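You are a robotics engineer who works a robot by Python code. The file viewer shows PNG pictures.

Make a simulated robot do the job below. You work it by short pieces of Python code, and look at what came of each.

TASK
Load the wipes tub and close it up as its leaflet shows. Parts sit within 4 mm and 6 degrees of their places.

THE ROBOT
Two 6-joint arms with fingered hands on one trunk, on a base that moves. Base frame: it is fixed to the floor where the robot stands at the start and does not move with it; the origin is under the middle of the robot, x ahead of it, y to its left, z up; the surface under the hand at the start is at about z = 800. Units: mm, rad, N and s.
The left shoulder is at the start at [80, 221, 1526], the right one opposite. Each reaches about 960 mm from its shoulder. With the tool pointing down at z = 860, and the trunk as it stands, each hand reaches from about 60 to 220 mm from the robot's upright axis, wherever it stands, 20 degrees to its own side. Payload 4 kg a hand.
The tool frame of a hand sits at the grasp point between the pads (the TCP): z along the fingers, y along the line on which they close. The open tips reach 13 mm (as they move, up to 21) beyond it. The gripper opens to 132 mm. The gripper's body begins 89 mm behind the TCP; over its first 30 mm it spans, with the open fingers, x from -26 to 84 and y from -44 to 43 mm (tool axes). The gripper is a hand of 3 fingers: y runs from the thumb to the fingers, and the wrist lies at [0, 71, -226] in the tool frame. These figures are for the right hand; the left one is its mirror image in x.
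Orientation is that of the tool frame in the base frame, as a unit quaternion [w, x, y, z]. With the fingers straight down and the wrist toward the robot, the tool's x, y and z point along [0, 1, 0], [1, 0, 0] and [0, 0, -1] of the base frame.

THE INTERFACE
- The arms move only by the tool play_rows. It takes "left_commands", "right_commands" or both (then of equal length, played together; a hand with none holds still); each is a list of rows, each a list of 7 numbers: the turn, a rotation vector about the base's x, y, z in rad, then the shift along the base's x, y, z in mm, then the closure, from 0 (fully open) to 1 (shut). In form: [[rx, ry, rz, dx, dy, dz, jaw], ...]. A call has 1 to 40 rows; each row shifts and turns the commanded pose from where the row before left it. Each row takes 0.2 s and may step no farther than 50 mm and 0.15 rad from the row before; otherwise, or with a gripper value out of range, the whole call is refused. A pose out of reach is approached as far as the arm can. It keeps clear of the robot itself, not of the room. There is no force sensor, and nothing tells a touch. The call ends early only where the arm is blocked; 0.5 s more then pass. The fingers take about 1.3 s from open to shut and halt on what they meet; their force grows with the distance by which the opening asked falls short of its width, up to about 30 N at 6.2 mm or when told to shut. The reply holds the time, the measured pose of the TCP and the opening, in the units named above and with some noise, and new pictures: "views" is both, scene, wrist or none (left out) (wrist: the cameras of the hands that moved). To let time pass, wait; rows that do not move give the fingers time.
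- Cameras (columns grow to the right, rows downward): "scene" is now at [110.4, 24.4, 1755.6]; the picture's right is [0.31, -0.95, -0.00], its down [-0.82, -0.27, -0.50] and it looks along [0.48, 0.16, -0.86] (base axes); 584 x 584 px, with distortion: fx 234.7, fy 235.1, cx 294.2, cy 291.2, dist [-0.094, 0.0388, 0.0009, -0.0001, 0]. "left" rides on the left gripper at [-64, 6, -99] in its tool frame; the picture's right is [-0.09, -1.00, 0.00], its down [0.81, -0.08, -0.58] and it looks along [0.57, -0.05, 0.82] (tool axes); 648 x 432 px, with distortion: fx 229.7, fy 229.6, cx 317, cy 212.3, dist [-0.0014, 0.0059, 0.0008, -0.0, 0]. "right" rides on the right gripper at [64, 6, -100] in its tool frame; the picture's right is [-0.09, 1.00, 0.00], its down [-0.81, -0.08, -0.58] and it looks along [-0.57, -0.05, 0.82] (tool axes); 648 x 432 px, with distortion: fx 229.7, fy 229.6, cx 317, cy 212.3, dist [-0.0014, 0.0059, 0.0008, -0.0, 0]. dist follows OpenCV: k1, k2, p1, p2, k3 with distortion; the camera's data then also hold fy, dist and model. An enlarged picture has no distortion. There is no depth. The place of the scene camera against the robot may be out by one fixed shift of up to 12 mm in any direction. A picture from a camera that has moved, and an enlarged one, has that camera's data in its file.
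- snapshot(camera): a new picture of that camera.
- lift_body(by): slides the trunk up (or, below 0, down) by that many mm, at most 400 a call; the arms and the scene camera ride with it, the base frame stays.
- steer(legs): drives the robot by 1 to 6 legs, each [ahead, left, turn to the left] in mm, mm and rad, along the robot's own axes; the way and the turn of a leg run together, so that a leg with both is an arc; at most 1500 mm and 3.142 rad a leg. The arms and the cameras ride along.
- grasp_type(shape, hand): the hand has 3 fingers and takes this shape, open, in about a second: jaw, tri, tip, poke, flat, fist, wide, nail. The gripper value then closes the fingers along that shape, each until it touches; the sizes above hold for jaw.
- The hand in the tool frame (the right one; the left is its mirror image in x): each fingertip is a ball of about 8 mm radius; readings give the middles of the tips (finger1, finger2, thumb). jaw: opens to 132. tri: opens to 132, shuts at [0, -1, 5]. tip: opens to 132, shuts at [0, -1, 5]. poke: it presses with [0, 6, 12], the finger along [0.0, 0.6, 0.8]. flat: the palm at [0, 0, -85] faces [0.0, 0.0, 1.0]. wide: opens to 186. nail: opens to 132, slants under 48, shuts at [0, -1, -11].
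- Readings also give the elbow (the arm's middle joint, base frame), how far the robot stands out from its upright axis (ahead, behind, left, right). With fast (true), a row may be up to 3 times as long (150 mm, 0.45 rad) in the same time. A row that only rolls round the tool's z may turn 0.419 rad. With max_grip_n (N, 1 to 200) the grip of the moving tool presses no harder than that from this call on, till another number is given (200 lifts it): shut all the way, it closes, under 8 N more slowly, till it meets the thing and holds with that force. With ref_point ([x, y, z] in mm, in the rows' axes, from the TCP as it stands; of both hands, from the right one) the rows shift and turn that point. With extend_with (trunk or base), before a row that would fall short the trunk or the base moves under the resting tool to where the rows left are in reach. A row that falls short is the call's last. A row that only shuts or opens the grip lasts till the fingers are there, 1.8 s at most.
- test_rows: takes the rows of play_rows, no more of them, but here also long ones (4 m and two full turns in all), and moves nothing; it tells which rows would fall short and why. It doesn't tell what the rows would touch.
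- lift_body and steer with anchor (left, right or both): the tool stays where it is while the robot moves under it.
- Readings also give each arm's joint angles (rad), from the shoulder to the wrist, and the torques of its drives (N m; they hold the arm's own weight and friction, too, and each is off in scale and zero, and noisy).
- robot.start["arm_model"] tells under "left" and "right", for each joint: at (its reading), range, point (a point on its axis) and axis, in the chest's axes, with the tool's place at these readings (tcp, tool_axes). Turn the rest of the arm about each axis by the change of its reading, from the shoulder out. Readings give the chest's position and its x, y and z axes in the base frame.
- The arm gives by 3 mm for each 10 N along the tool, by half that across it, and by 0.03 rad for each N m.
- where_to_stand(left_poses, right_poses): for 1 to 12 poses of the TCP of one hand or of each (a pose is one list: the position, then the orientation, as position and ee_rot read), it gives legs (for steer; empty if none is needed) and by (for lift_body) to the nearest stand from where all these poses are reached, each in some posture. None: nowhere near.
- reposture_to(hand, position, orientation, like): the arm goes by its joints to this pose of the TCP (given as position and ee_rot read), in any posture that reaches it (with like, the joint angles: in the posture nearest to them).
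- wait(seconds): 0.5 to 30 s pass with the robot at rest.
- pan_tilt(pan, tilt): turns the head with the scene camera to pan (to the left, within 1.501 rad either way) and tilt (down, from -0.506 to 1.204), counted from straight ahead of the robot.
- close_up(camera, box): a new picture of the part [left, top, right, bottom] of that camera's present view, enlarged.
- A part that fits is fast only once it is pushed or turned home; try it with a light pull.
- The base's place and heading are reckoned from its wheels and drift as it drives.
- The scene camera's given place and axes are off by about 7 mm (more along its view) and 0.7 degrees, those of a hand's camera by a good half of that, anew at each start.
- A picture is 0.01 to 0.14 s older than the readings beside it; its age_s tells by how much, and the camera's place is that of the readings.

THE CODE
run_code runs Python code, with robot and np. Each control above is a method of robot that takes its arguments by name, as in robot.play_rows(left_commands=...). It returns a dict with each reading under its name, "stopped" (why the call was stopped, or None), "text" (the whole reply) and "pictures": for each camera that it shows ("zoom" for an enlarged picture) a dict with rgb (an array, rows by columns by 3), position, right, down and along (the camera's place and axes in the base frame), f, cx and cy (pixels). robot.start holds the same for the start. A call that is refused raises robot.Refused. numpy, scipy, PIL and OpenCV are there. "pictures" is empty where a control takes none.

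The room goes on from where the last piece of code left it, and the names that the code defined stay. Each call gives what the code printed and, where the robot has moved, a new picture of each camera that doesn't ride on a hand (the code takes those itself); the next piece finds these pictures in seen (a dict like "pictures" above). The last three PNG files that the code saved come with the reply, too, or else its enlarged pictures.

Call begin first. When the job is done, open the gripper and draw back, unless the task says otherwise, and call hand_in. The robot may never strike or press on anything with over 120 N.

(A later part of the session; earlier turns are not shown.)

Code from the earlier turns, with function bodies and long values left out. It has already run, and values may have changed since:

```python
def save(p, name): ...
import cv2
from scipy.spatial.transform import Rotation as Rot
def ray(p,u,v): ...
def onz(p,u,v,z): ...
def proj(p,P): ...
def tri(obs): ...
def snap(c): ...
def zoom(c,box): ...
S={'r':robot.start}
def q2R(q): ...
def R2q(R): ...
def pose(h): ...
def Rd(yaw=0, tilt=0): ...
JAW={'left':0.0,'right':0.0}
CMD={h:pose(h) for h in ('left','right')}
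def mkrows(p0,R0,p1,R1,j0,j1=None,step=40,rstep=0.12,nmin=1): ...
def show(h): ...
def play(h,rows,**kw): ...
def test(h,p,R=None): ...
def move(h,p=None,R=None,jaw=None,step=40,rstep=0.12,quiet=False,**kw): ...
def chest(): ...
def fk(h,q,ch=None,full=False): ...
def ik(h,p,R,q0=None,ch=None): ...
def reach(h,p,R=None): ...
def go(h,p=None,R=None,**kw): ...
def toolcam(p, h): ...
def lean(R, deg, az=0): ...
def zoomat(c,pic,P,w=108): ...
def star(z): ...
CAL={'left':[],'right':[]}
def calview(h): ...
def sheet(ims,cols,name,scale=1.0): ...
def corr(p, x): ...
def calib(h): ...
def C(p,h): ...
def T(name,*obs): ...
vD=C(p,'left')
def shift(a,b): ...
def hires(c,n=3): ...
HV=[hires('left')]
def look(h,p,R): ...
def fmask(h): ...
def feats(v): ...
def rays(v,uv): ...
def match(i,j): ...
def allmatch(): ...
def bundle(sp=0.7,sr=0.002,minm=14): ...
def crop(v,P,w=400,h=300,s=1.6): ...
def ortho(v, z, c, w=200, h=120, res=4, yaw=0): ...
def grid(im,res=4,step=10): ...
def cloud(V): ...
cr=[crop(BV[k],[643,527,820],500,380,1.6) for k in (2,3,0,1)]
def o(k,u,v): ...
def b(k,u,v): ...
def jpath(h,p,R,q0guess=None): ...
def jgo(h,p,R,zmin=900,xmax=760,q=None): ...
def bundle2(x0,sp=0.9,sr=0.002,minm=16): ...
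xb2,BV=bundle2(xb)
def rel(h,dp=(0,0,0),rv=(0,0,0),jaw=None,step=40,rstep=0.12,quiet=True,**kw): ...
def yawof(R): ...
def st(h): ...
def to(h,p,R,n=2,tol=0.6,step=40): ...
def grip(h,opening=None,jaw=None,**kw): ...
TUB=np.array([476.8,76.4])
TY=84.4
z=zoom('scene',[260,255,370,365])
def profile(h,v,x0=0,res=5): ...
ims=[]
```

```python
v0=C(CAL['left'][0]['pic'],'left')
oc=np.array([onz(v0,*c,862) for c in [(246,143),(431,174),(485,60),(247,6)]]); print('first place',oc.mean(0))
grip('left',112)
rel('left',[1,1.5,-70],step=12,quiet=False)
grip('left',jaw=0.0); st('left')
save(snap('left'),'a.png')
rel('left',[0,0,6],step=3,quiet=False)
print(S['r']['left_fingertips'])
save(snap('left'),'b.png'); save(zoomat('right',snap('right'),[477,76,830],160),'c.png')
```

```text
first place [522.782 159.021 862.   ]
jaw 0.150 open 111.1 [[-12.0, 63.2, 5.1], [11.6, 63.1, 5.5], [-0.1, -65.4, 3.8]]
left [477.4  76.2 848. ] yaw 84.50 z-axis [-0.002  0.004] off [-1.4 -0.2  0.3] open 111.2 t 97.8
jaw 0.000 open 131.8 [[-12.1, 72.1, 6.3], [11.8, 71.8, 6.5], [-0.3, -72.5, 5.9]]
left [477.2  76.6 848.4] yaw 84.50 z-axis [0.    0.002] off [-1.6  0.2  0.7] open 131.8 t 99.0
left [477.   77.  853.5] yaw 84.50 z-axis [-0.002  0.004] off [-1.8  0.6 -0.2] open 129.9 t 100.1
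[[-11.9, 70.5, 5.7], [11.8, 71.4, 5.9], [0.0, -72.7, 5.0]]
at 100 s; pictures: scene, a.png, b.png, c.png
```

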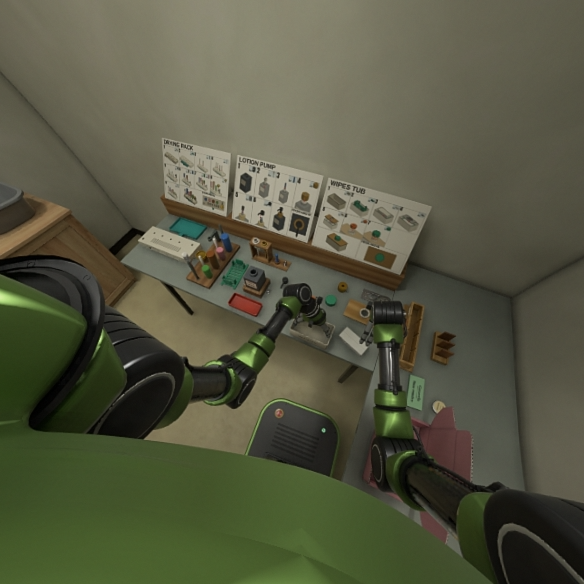

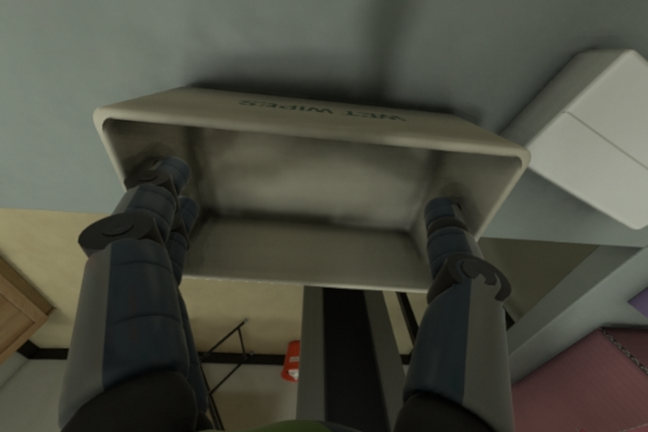

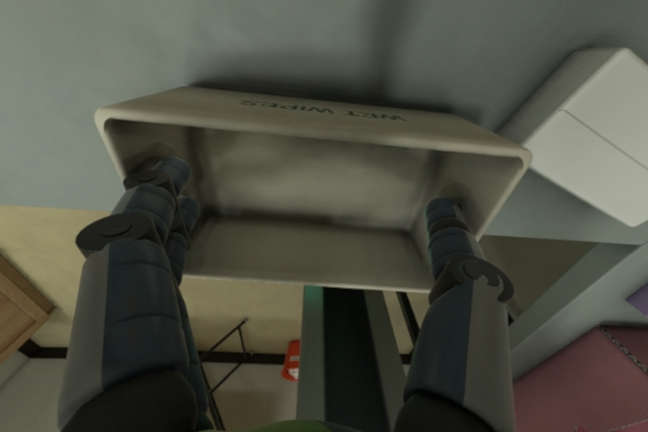

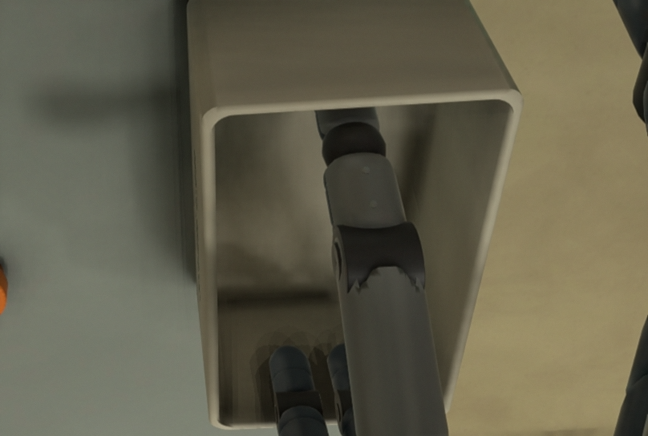

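```python
rel('left',[23,41.3,0],step=8,quiet=False)
rel('left',[0,0,-6.5],step=3,quiet=False)
print(S['r']['left_fingertips'])
grip('left',112)
rel('left',[0,0,80],step=15,quiet=False)
v=C(hires('left'),'left')
TUB=np.array([499.8,117.7])
save(dict(rgb=grid(ortho(v,862,TUB,200,110,5,84.4),5)),'a.png')
```

```text
left [500.6 119.  853.6] yaw 84.50 z-axis [0.    0.004] off [-1.2  1.3 -0.1] open 131.9 t 101.9
left [498.8 118.9 850.2] yaw 84.50 z-axis [-0.002  0.002] off [-3.   1.2  3. ] open 131.9 t 103.2
[[-12.5, 72.5, 5.6], [12.0, 71.8, 5.4], [0.3, -72.3, 4.8]]
jaw 0.150 open 114.2 [[-12.1, 63.0, 5.6], [11.7, 63.8, 5.8], [0.1, -64.8, 5.1]]
left [498.9 118.8 929. ] yaw 84.50 z-axis [0.    0.004] off [-2.9  1.1  1.8] open 113.0 t 105.8
at 106 s; pictures: scene, a.png
```

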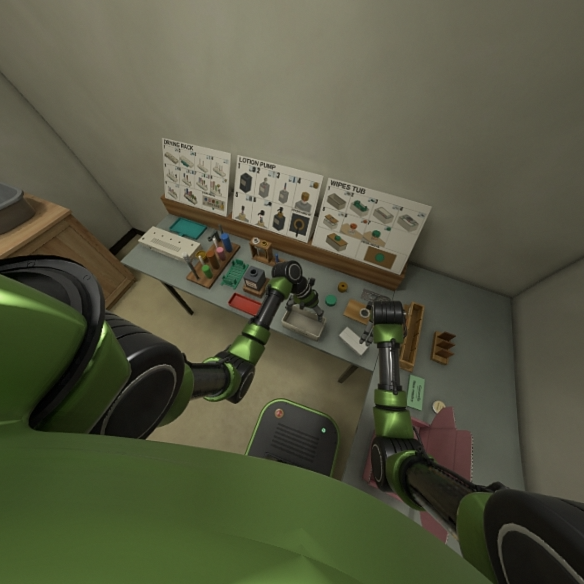

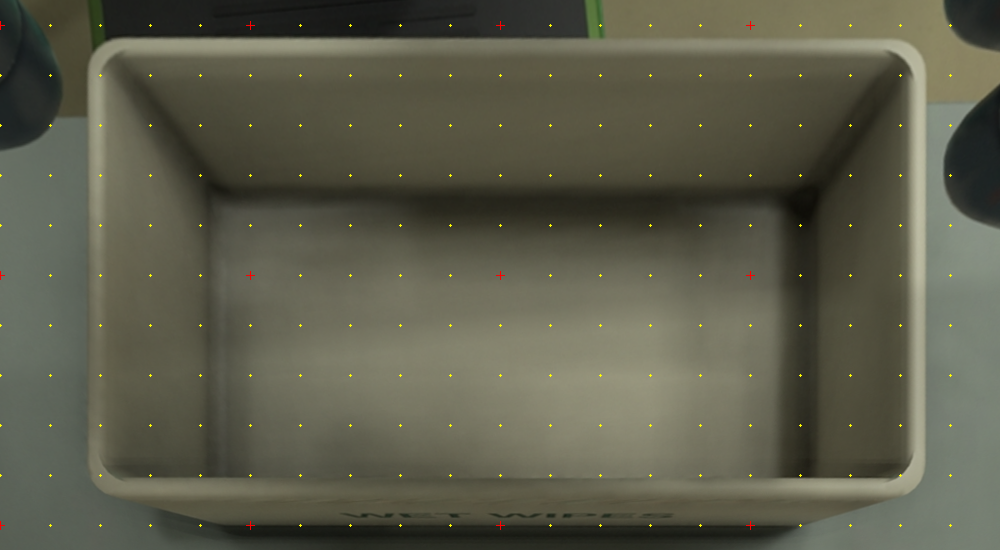

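```python
TUB=np.array([498.1,119.3]); TY=84.3
vDn=dict(vD); 
def recorr(p,xold,h='left'):
    # undo an older correction, apply the new one
    Cm=np.array([p['right'],p['down'],p['along']]).T; C0=Cm@Rot.from_rotvec(xold[:3]).as_matrix().T
    q=dict(p); q['right'],q['down'],q['along']=C0.T; q['position']=p['position']-C0@xold[3:6]; return C(q,h)
xold=np.r_[np.radians([0.086,0.37,0.046]),[0.777,-1.069,-1.73]]
vDn=recorr(vD,xold)
T('brown',(vDn,319,53),(BV[0],603,186))
T('green',(vDn,251,48),(BV[0],672,398))
T('blue',(vDn,471,68),(BV[3],478*3,(462-432)*3))
T('pink',(vDn,383,61),(BV[3],384*3,(449-432)*3))
T('lotion',(BV[0],1485,406),(BV[3],264*3,(674-432)*3),(BV[4],(937-648)*3,(588-432)*3))
T('lotion shoulder',(BV[0],1411,239),(BV[4],(975-648)*3,(549-432)*3))
sheet([grid(ortho(BV[0],922,(643,560),220,180,4)),grid(ortho(vDn,922,(643,560),220,180,4)),grid(ortho(BV[3],805,(643,527),220,120,4)),grid(ortho(BV[3],841,(643,527),220,120,4))],2,'a.png')
c0,C0=chest()
for dz in (0,-40,-80):
    for p,R in [([643,526,835],lean(Rd(180),12,90)),([643,526,1010],lean(Rd(180),12,90)),([498,119,835],lean(Rd(84),12,-6)),([498,119,1010],lean(Rd(84),12,-6))]:
        print(dz,p,*ik('left',np.array(p,float),R,[0.3,.6,0,1,0.5,-1,2],(c0+[0,0,dz],C0)))
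```

```text
brown [641.841 626.901 924.715] [0.35, 0.35]
green [581.82  630.164 890.136] [0.26, 0.26]
blue [767.442 616.651 915.589] [0.78, 0.78]
pink [705.369 620.267 870.367] [0.12, 0.12]
lotion [611.135 392.179 924.752] [1.91, 1.27, 1.07]
lotion shoulder [648.302 420.594 908.363] [0.25, 0.25]
0 [643, 526, 835] [ 0.481  0.763  0.     0.211  0.572 -0.293  2.089] 7.451989125547591
0 [643, 526, 1010] [ 0.48   0.502  0.     1.221  0.182 -1.023  2.547] 1.1368683772161603e-13
0 [498, 119, 835] [-0.072  0.036  0.     1.358  0.737 -1.302  1.292] 7.105427357601002e-14
0 [498, 119, 1010] [-0.072  0.024  0.     1.887  0.711 -1.692  1.633] 8.526512829121202e-14
-40 [643, 526, 835] [ 0.48   0.607  0.     0.641  0.296 -0.56   2.389] 6.725804022493794e-13
-40 [643, 526, 1010] [ 0.48   0.514  0.     1.319  0.172 -1.13   2.569] 5.172438780426694e-12
-40 [498, 119, 835] [-0.072  0.011  0.     1.506  0.718 -1.393  1.376] 3.06111178766429e-13
-40 [498, 119, 1010] [-0.072  0.055  0.     1.973  0.724 -1.78   1.71 ] 4.936303571189238e-12
-80 [643, 526, 835] [ 0.48   0.538  0.     0.883  0.235 -0.727  2.465] 2.7847474288855413e-13
-80 [643, 526, 1010] [ 0.48   0.538  0.     1.398  0.165 -1.232  2.588] 1.6238524244691074e-11
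-80 [498, 119, 835] [-0.072  0.     0.     1.635  0.708 -1.483  1.454] 8.038873388460929e-14
-80 [498, 119, 1010] [-0.072  0.098  0.     2.047  0.744 -1.867  1.791] 2.873967505387993e-13
at 106 s; pictures: a.png
```

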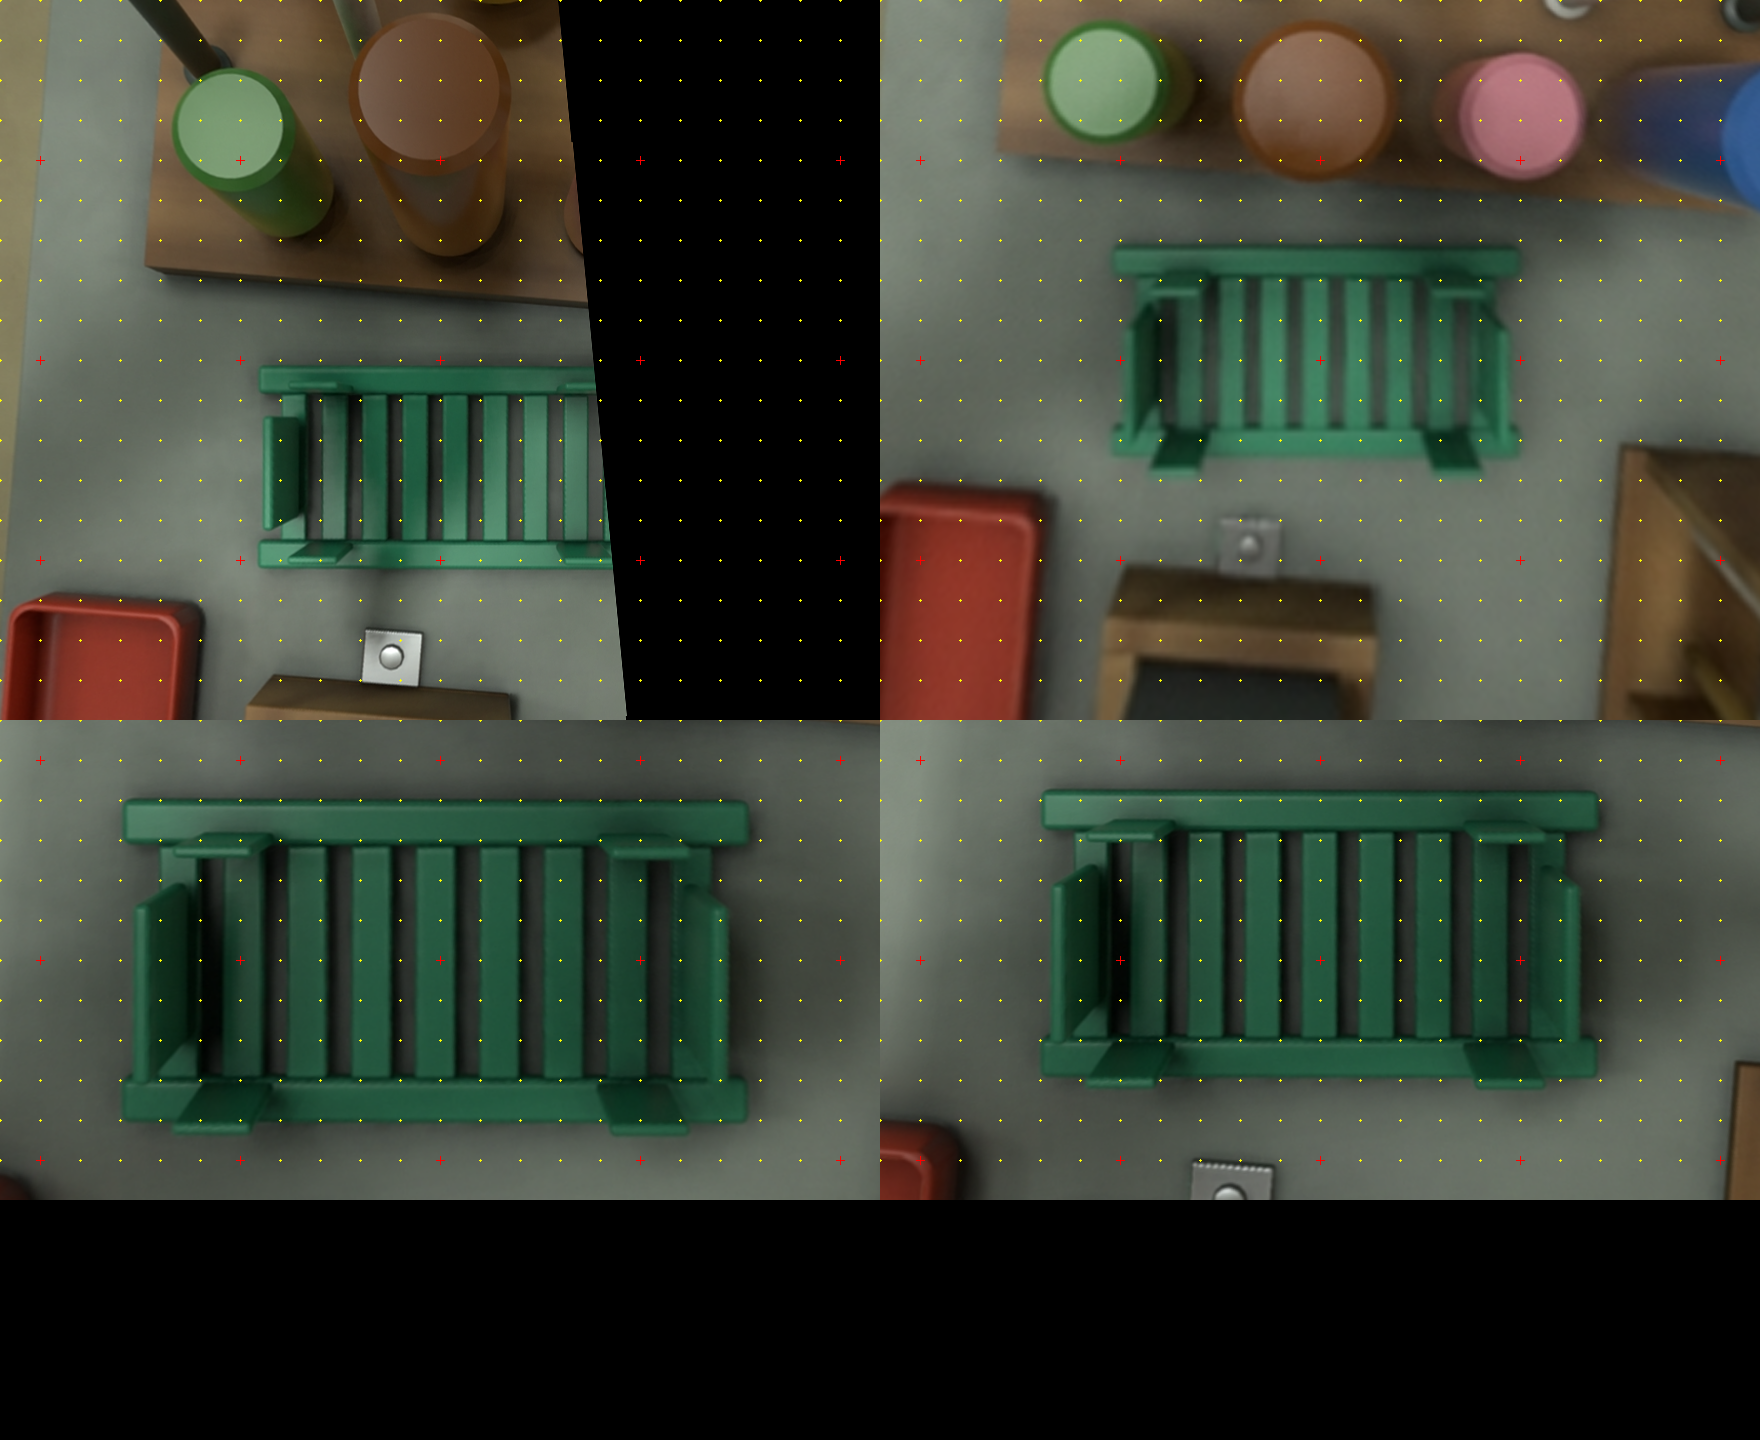

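```python
def body(by):
    r=robot.lift_body(by=by,anchor='both'); S['r']=r; print(r['stopped'],r['chest position']); st('left'); st('right')
rel('left',[0,0,60])
body(-60)
grip('left',74)
go('left',[520,300,1000],Rd(130))
go('left',[620,490,1000],lean(Rd(175),8,90))
RC=lean(Rd(180),8,90)
to('left',[642,526.5,960],RC)
v=C(hires('left'),'left'); save(v,'a.png')
sheet([grid(ortho(v,805,(642,526.8),200,120,4)),grid(ortho(v,842,(642,526.8),200,120,4))],2,'b.png')
```

```text
None [3.5, 1.0, 1469.0]
left [499.  119.2 988.9] yaw 84.50 z-axis [0.    0.004] off [-2.8  1.5  1.7] open 113.0 t 108.3
right [ 517.6 -126.4  963.4] yaw 175.06 z-axis [0.    0.003] off [-2.4  3.6  3.4] open 131.8 t 108.3
jaw 0.439 open 72.7 [[-12.2, 43.7, 4.8], [11.9, 43.7, 4.7], [0.0, -45.0, 3.3]]
left pos [ 517.2  301.2 1001.8] err [-2.8  1.2  1.8] rerr [-0.3 -0.2  0.2] open 73.3 t 111.8 stopped None
left pos [618.  488.9 998.9] err [-2.  -1.1 -1.1] rerr [-0.1 -0.1  0. ] open 73.3 t 113.9 stopped None
left [641.6 526.7 960. ] yaw -179.91 z-axis [-0.002  0.14 ] off [-1.2 -1.   0.9] open 73.3 t 116.1
at 116 s; pictures: scene, a.png, b.png
```

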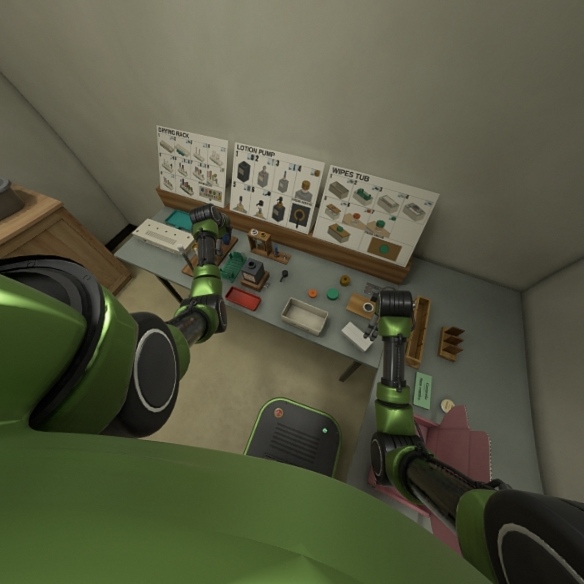

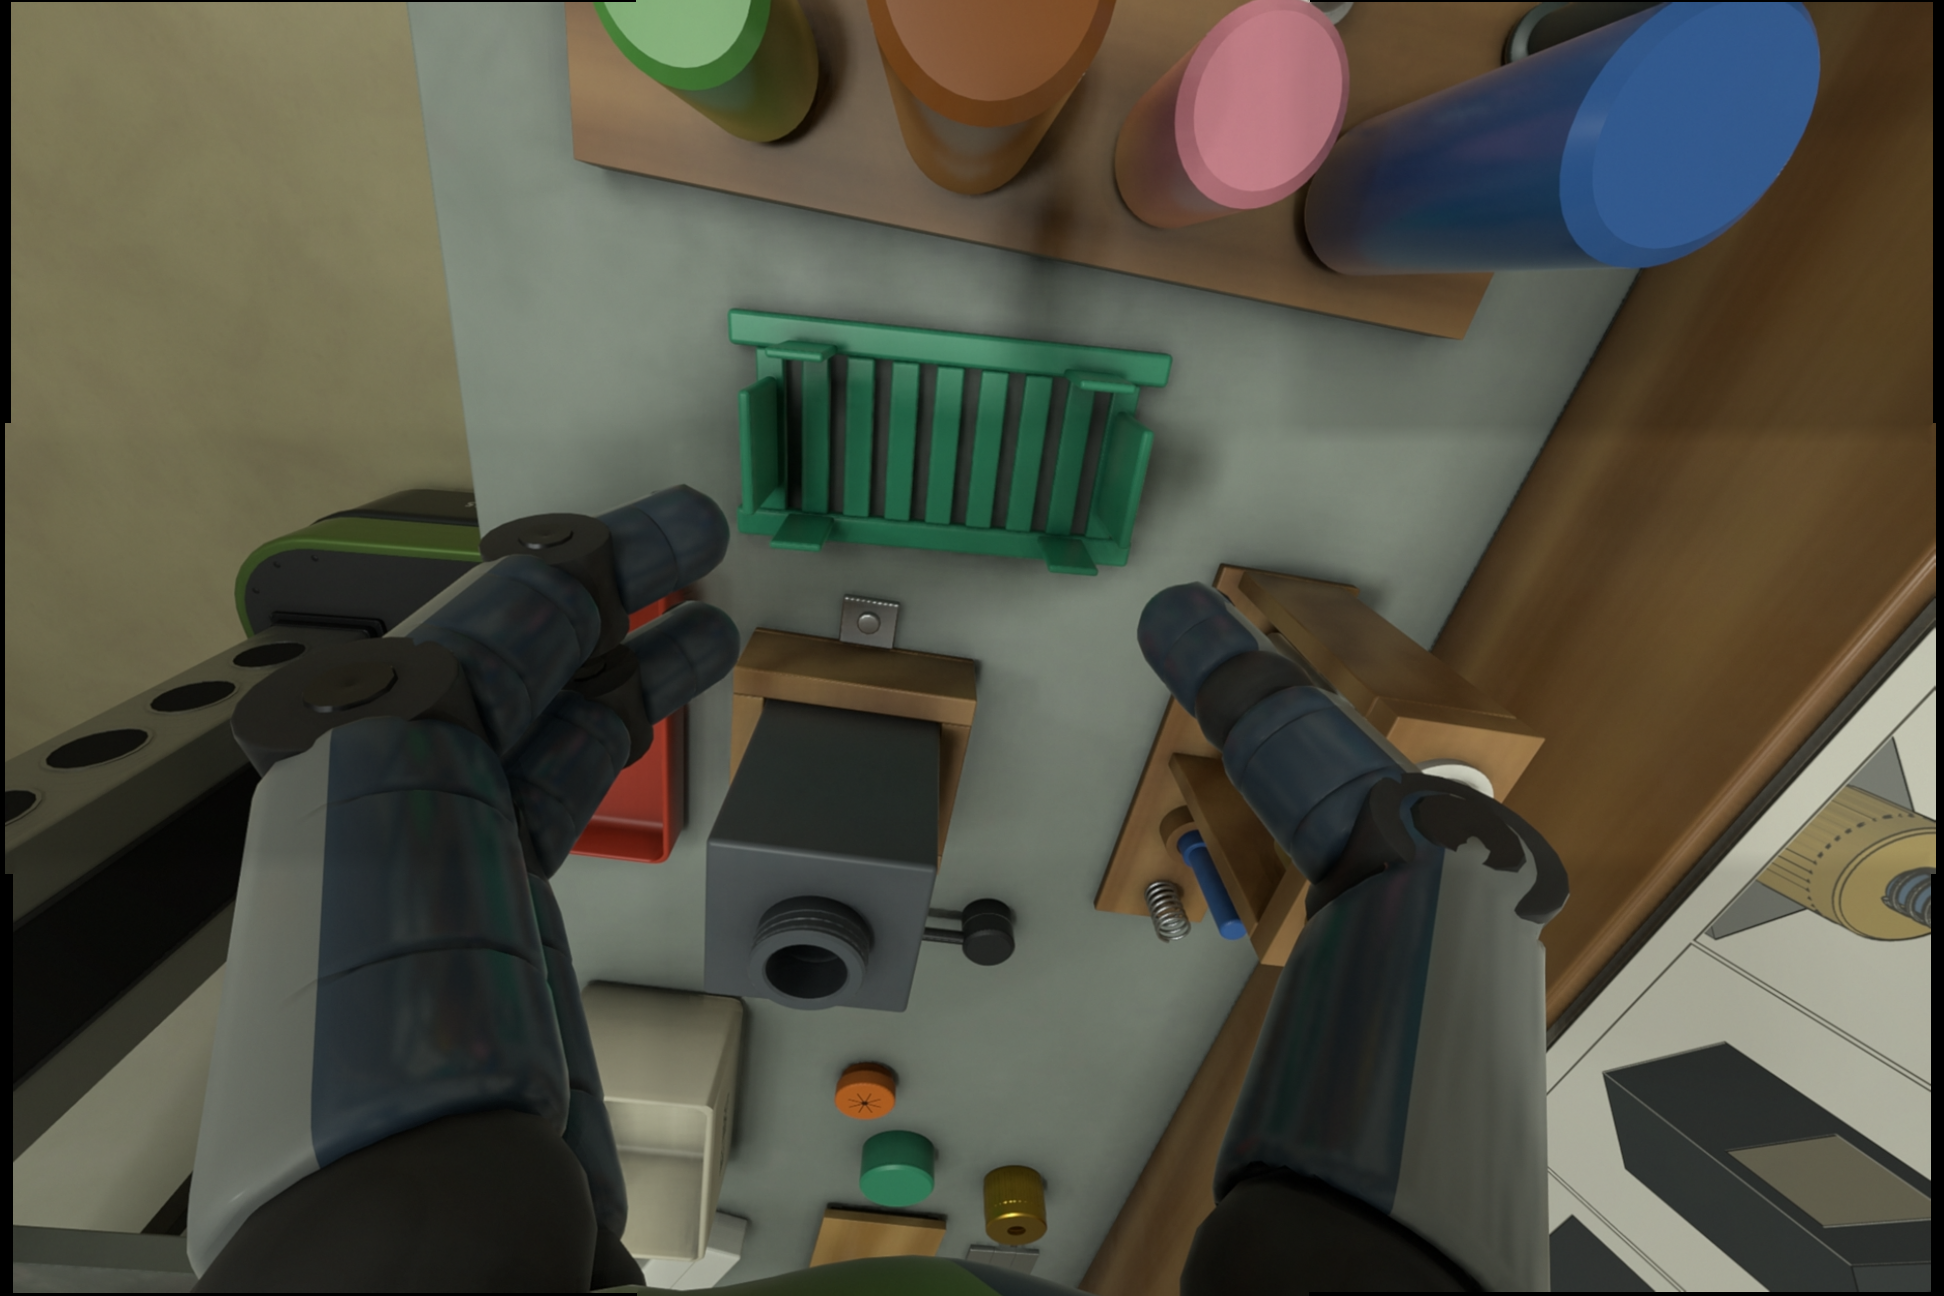

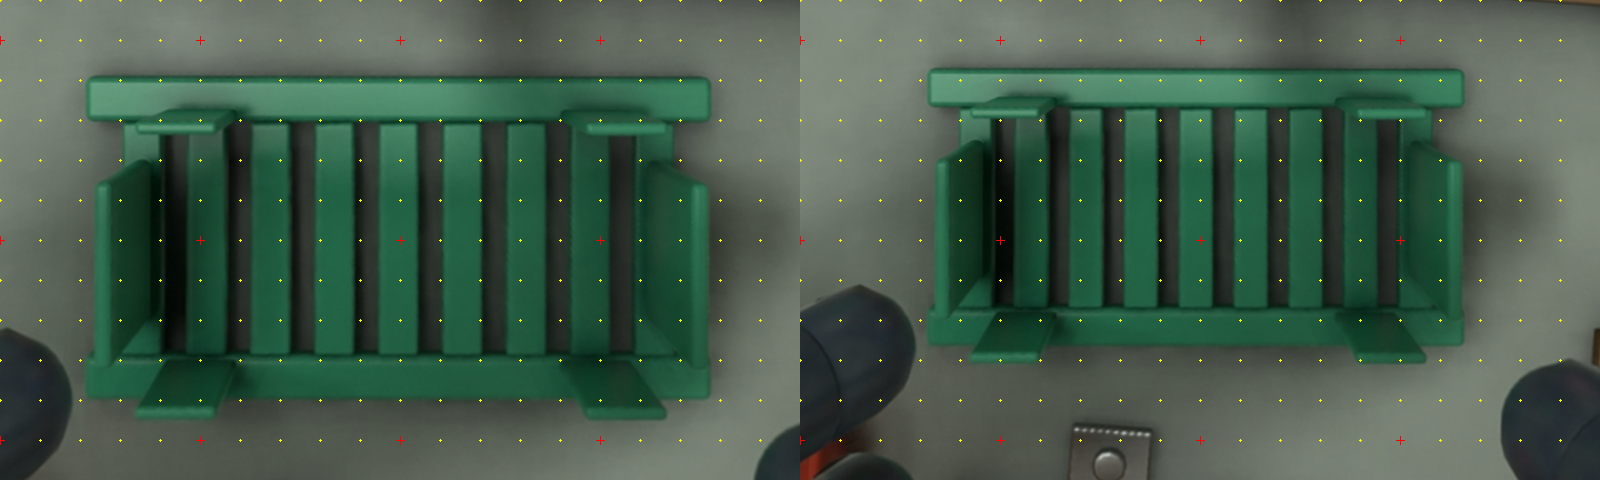

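```python
print(reach('left',[641.6,527,836],RC))
rel('left',[0,0,-85],step=15,quiet=False)
p1=snap('left')
pm,_=pose('left'); rel('left',[641.4-pm[0],526.8-pm[1],-25],step=6,quiet=False)
pm,_=pose('left'); rel('left',[0,0,838.5-pm[2]],step=4,quiet=False)
v=C(hires('left'),'left'); save(v,'a.png')
save(zoom('scene',[190,215,280,305]),'b.png')
```

```text
True
left [641.9 528.6 874.8] yaw -179.83 z-axis [-0.002  0.14 ] off [-0.9  0.9  0.7] open 73.3 t 117.9
left [640.5 527.5 849.8] yaw -179.91 z-axis [-0.002  0.14 ] off [-1.8  1.6  0.7] open 73.3 t 119.3
left [639.2 526.6 837.8] yaw -179.91 z-axis [-0.002  0.14 ] off [-3.1  0.7 -0. ] open 73.3 t 120.5
at 120 s; pictures: scene, a.png, b.png
```

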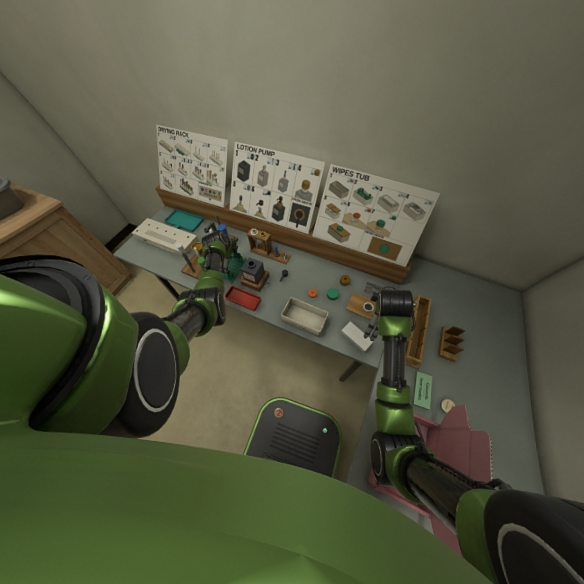

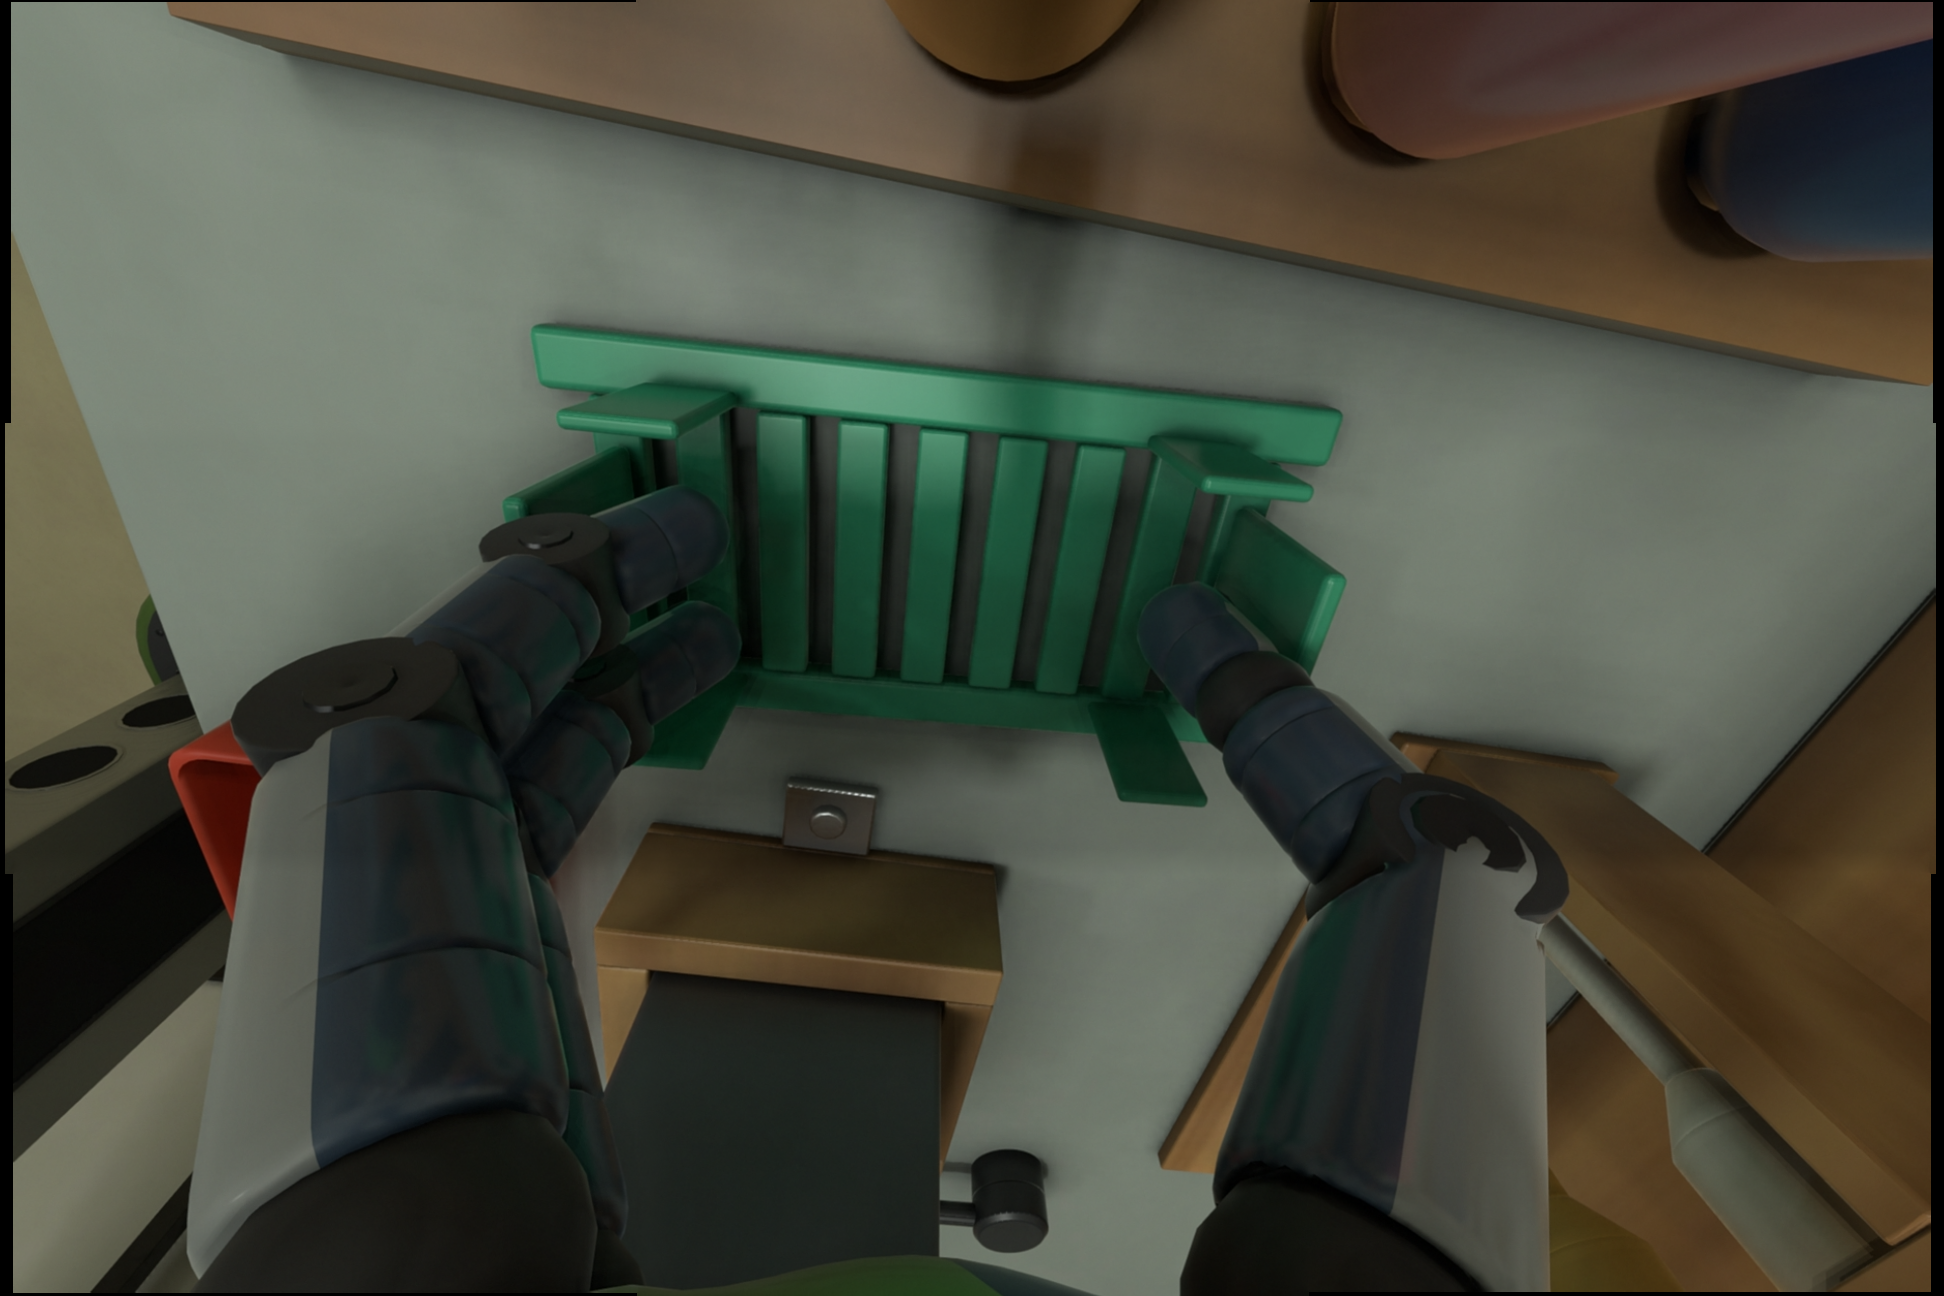

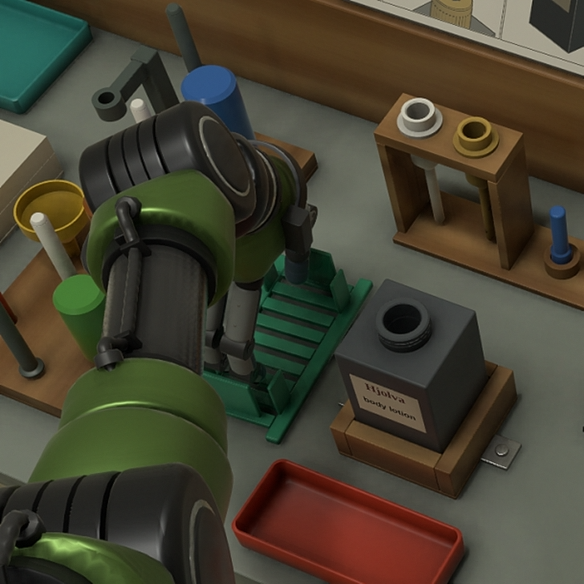

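```python
vG=v
T('tab far L',(vG,1337,580),(BV[3],*((np.array([666,276])-[cr[1]['cx'],cr[1]['cy']])/1.6+[BV[3]['cx'],BV[3]['cy']])))
print(onz(vG,1337,580,842),onz(vG,513,501,842),onz(vG,533,326,805),onz(vG,1341,412,805))
rel('left',[2,0,0],quiet=False)
for op in (82,87,92):
    grip('left',op)
save(snap('left'),'a.png')
```

```text
tab far L [705.786 544.687 839.807] [0.78, 0.78]
[704.076 544.726 842.   ] [574.213 545.673 842.   ] [561.709 567.07  805.   ] [716.448 566.398 805.   ]
left [642.1 528.  838.1] yaw -179.83 z-axis [-0.002  0.14 ] off [-2.2  2.1  0.3] open 73.3 t 120.9
jaw 0.378 open 79.2 [[-12.2, 49.3, 4.3], [12.1, 46.3, 5.3], [0.3, -48.8, 3.6]]
jaw 0.340 open 82.5 [[-11.4, 49.2, 6.2], [12.7, 48.9, 6.3], [-0.1, -50.0, 4.7]]
jaw 0.302 open 87.8 [[-11.3, 50.6, 6.0], [12.2, 51.7, 6.2], [-0.6, -48.6, 5.7]]
at 127 s; pictures: scene, a.png
```

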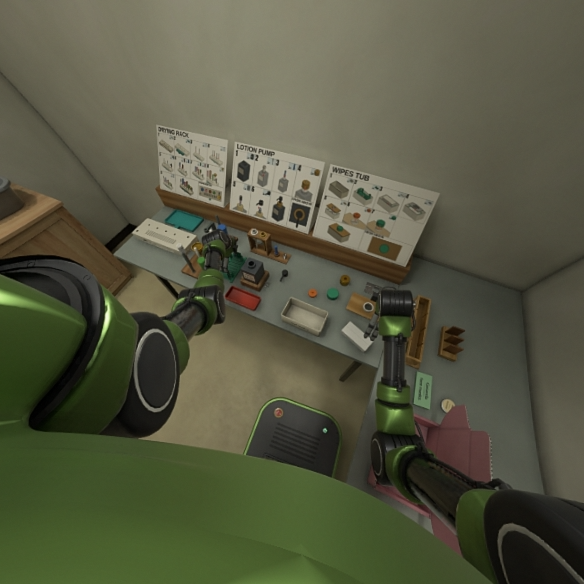

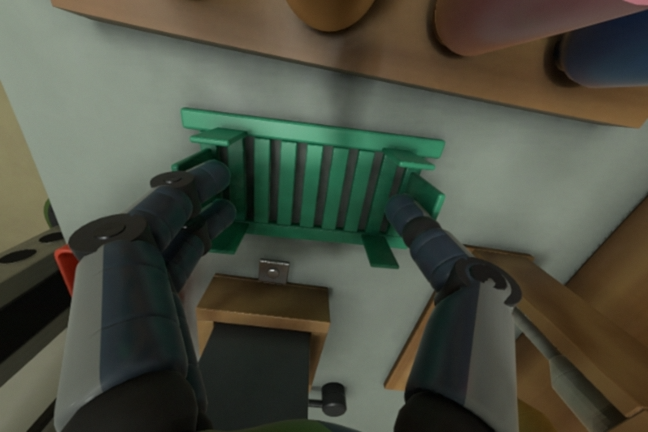

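```python
box=[160,90,460,290]
z0=zoom('left',box)
rel('left',[0,0,10],step=2.5,quiet=False); print(S['r']['left_fingertips'])
z1=zoom('left',box)
S['r']=robot.wait(seconds=4); print(S['r']['left_fingertips'])
z2=zoom('left',box)
sheet([z0['rgb'],z1['rgb'],z2['rgb'],np.abs(z2['rgb'].astype(int)-z1['rgb']).clip(0,63).astype(np.uint8)*4],2,'a.png')
```

```text
left [641.1 526.7 848.1] yaw -179.90 z-axis [-0.004  0.14 ] off [-3.2  0.8  0.3] open 90.5 t 128.3
[[-12.4, 56.9, 4.7], [12.0, 56.7, 4.5], [0.0, -49.8, 4.8]]
[[-11.4, 53.6, 5.2], [12.3, 54.1, 5.0], [0.1, -52.8, 4.8]]
at 132 s; pictures: scene, a.png
```

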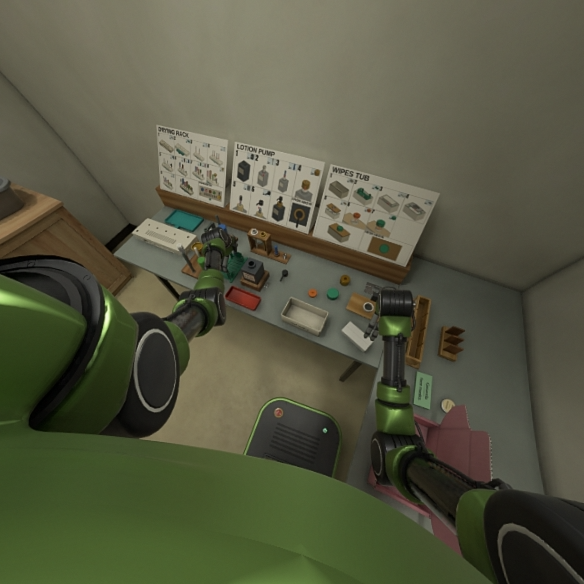

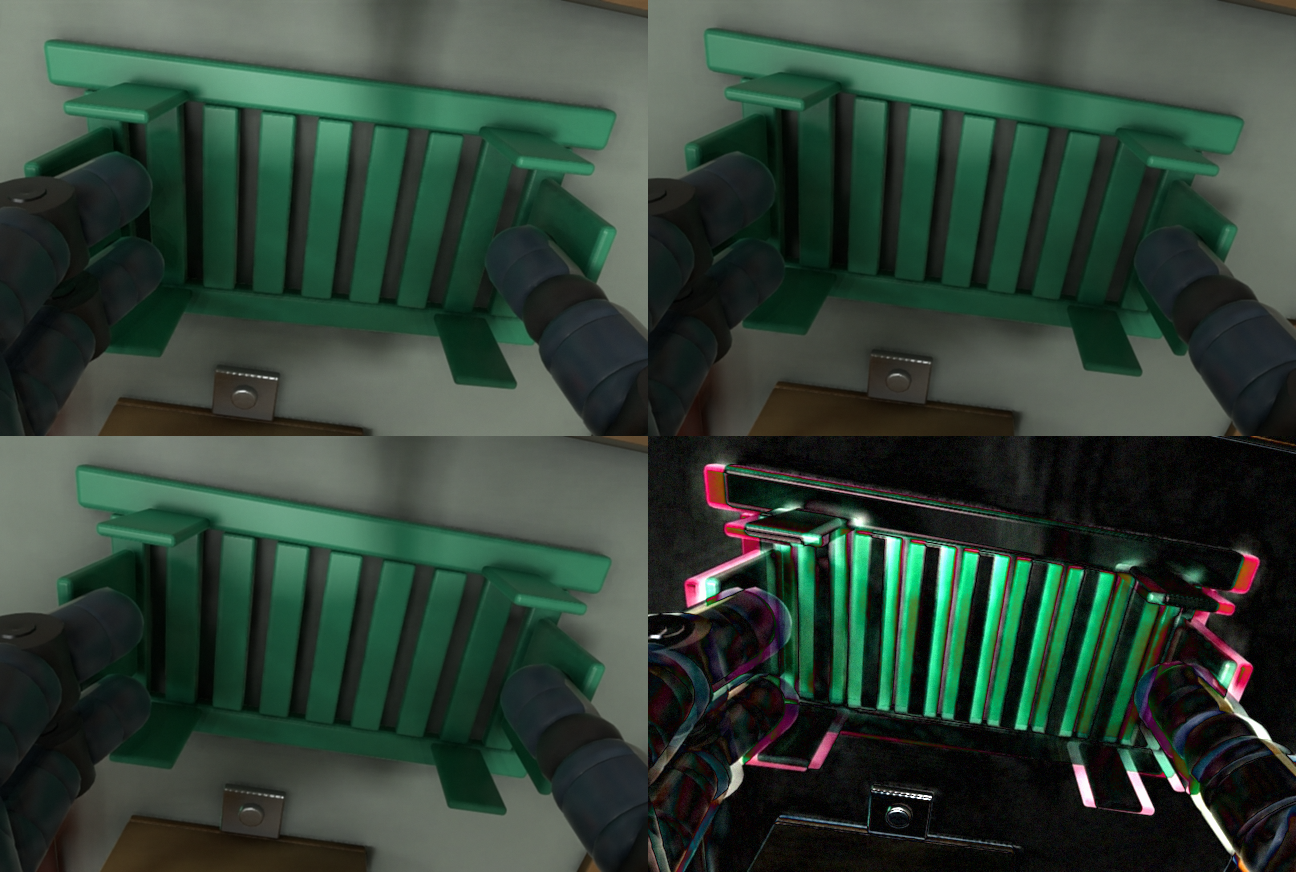

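```python
grip('left',58)
v=C(hires('left'),'left')
im=grid(ortho(v,805,(642,526.8),200,120,4))
rel('left',[0,0,-18],step=4,quiet=False)
v2=C(hires('left'),'left')
sheet([im,grid(ortho(v2,805,(642,526.8),200,120,4))],2,'a.png'); save(dict(rgb=v2['rgb'][200:1000,200:1700]),'b.png')
```

```text
jaw 0.560 open 59.6 [[-11.4, 38.1, 5.1], [12.6, 37.6, 5.5], [-0.1, -37.6, 3.6]]
left [642.4 527.1 829. ] yaw -179.83 z-axis [-0.003  0.138] off [-1.9  1.2 -0.8] open 58.3 t 134.7
at 135 s; pictures: scene, a.png, b.png
```

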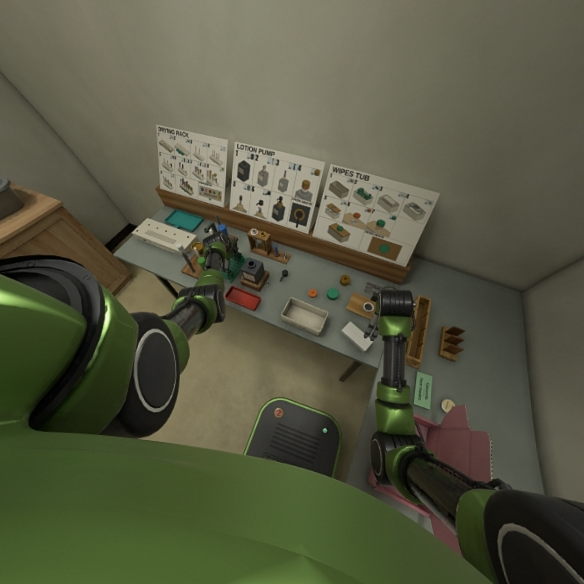

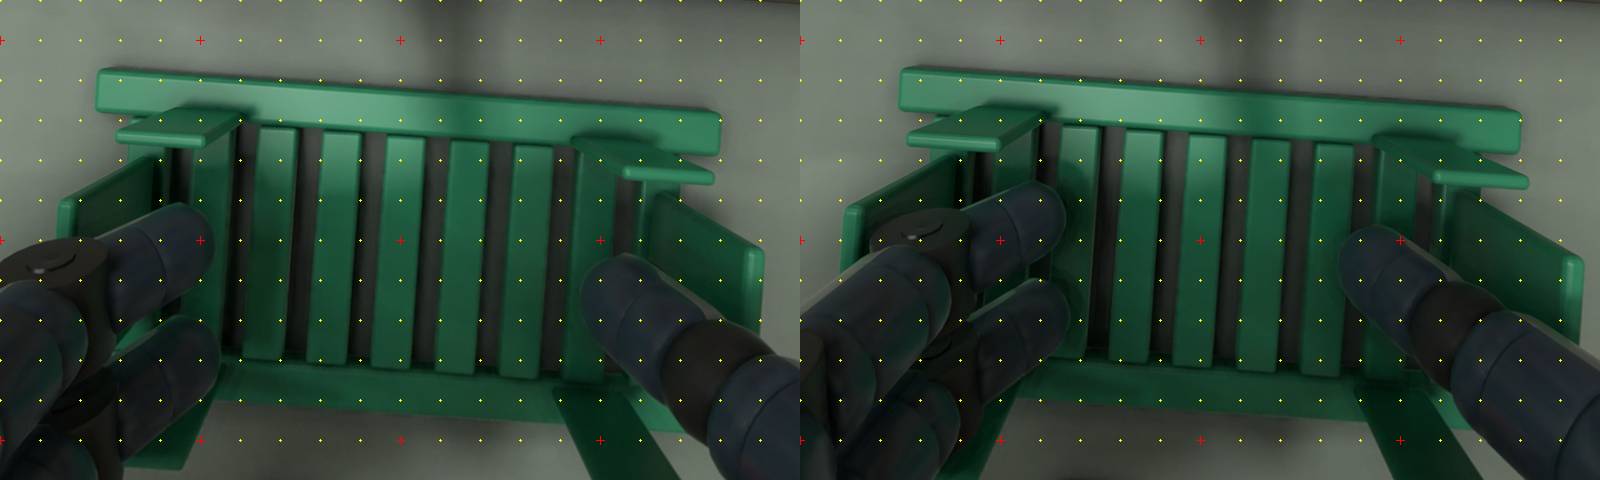

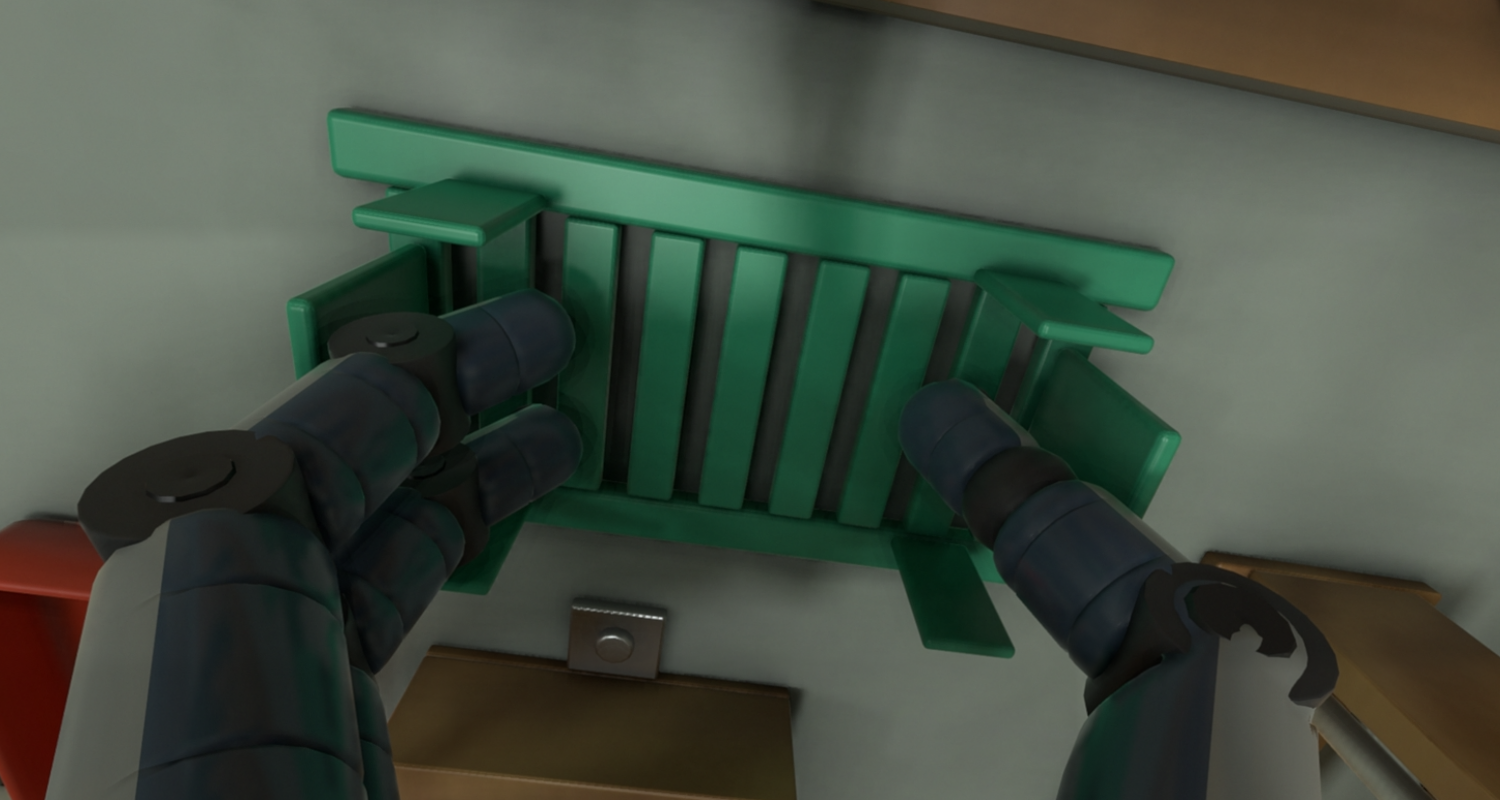

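```python
rel('left',[-0.7,-3,0],rv=[0,0,np.radians(-4)],quiet=False)
rel('left',[0,0,-9],step=2,quiet=False); print(S['r']['left_fingertips'])
z0=zoom('left',box)
for op in (68,76,84):
    grip('left',op); st('left')
z1=zoom('left',box)
rel('left',[0,0,8],step=2,quiet=False); print(S['r']['left_fingertips'])
z2=zoom('left',box)
S['r']=robot.wait(seconds=3); print(S['r']['left_fingertips'])
z3=zoom('left',box)
sheet([z['rgb'] for z in (z0,z1,z2,z3)],2,'a.png')
```

```text
left [640.8 524.7 830.4] yaw 176.29 z-axis [0.003 0.137] off [-2.8  1.8  0.6] open 58.3 t 135.3
left [640.9 522.3 823.1] yaw 176.29 z-axis [0.003 0.137] off [-2.7 -0.6  2.3] open 58.3 t 136.7
[[-11.8, 36.5, 5.1], [12.8, 36.8, 5.4], [-0.1, -37.6, 3.6]]
jaw 0.484 open 65.5 [[-12.1, 40.3, 4.6], [11.8, 40.4, 5.1], [-0.1, -40.6, 4.3]]
left [641.  522.6 823.4] yaw 176.29 z-axis [0.003 0.137] off [-2.6 -0.3  2.6] open 65.5 t 137.9
jaw 0.423 open 70.0 [[-11.6, 44.7, 5.9], [12.8, 45.3, 6.4], [0.1, -40.5, 4.9]]
left [641.4 523.5 824.3] yaw 176.30 z-axis [0.021 0.135] off [-2.2  0.6  3.5] open 70.0 t 143.6
jaw 0.363 open 72.4 [[-12.0, 48.3, 6.5], [11.7, 47.9, 6.0], [-0.6, -39.7, 5.1]]
left [641.6 523.6 824.6] yaw 176.21 z-axis [0.023 0.133] off [-2.   0.7  3.8] open 72.4 t 148.7
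left [641.4 524.  829.7] yaw 176.19 z-axis [0.007 0.138] off [-2.2  1.1  0.9] open 71.2 t 150.4
[[-12.3, 48.8, 6.6], [11.8, 50.3, 5.6], [0.4, -38.8, 4.8]]
[[-12.3, 48.8, 6.6], [11.8, 50.3, 5.6], [0.4, -38.8, 4.8]]
at 154 s; pictures: scene, a.png
```

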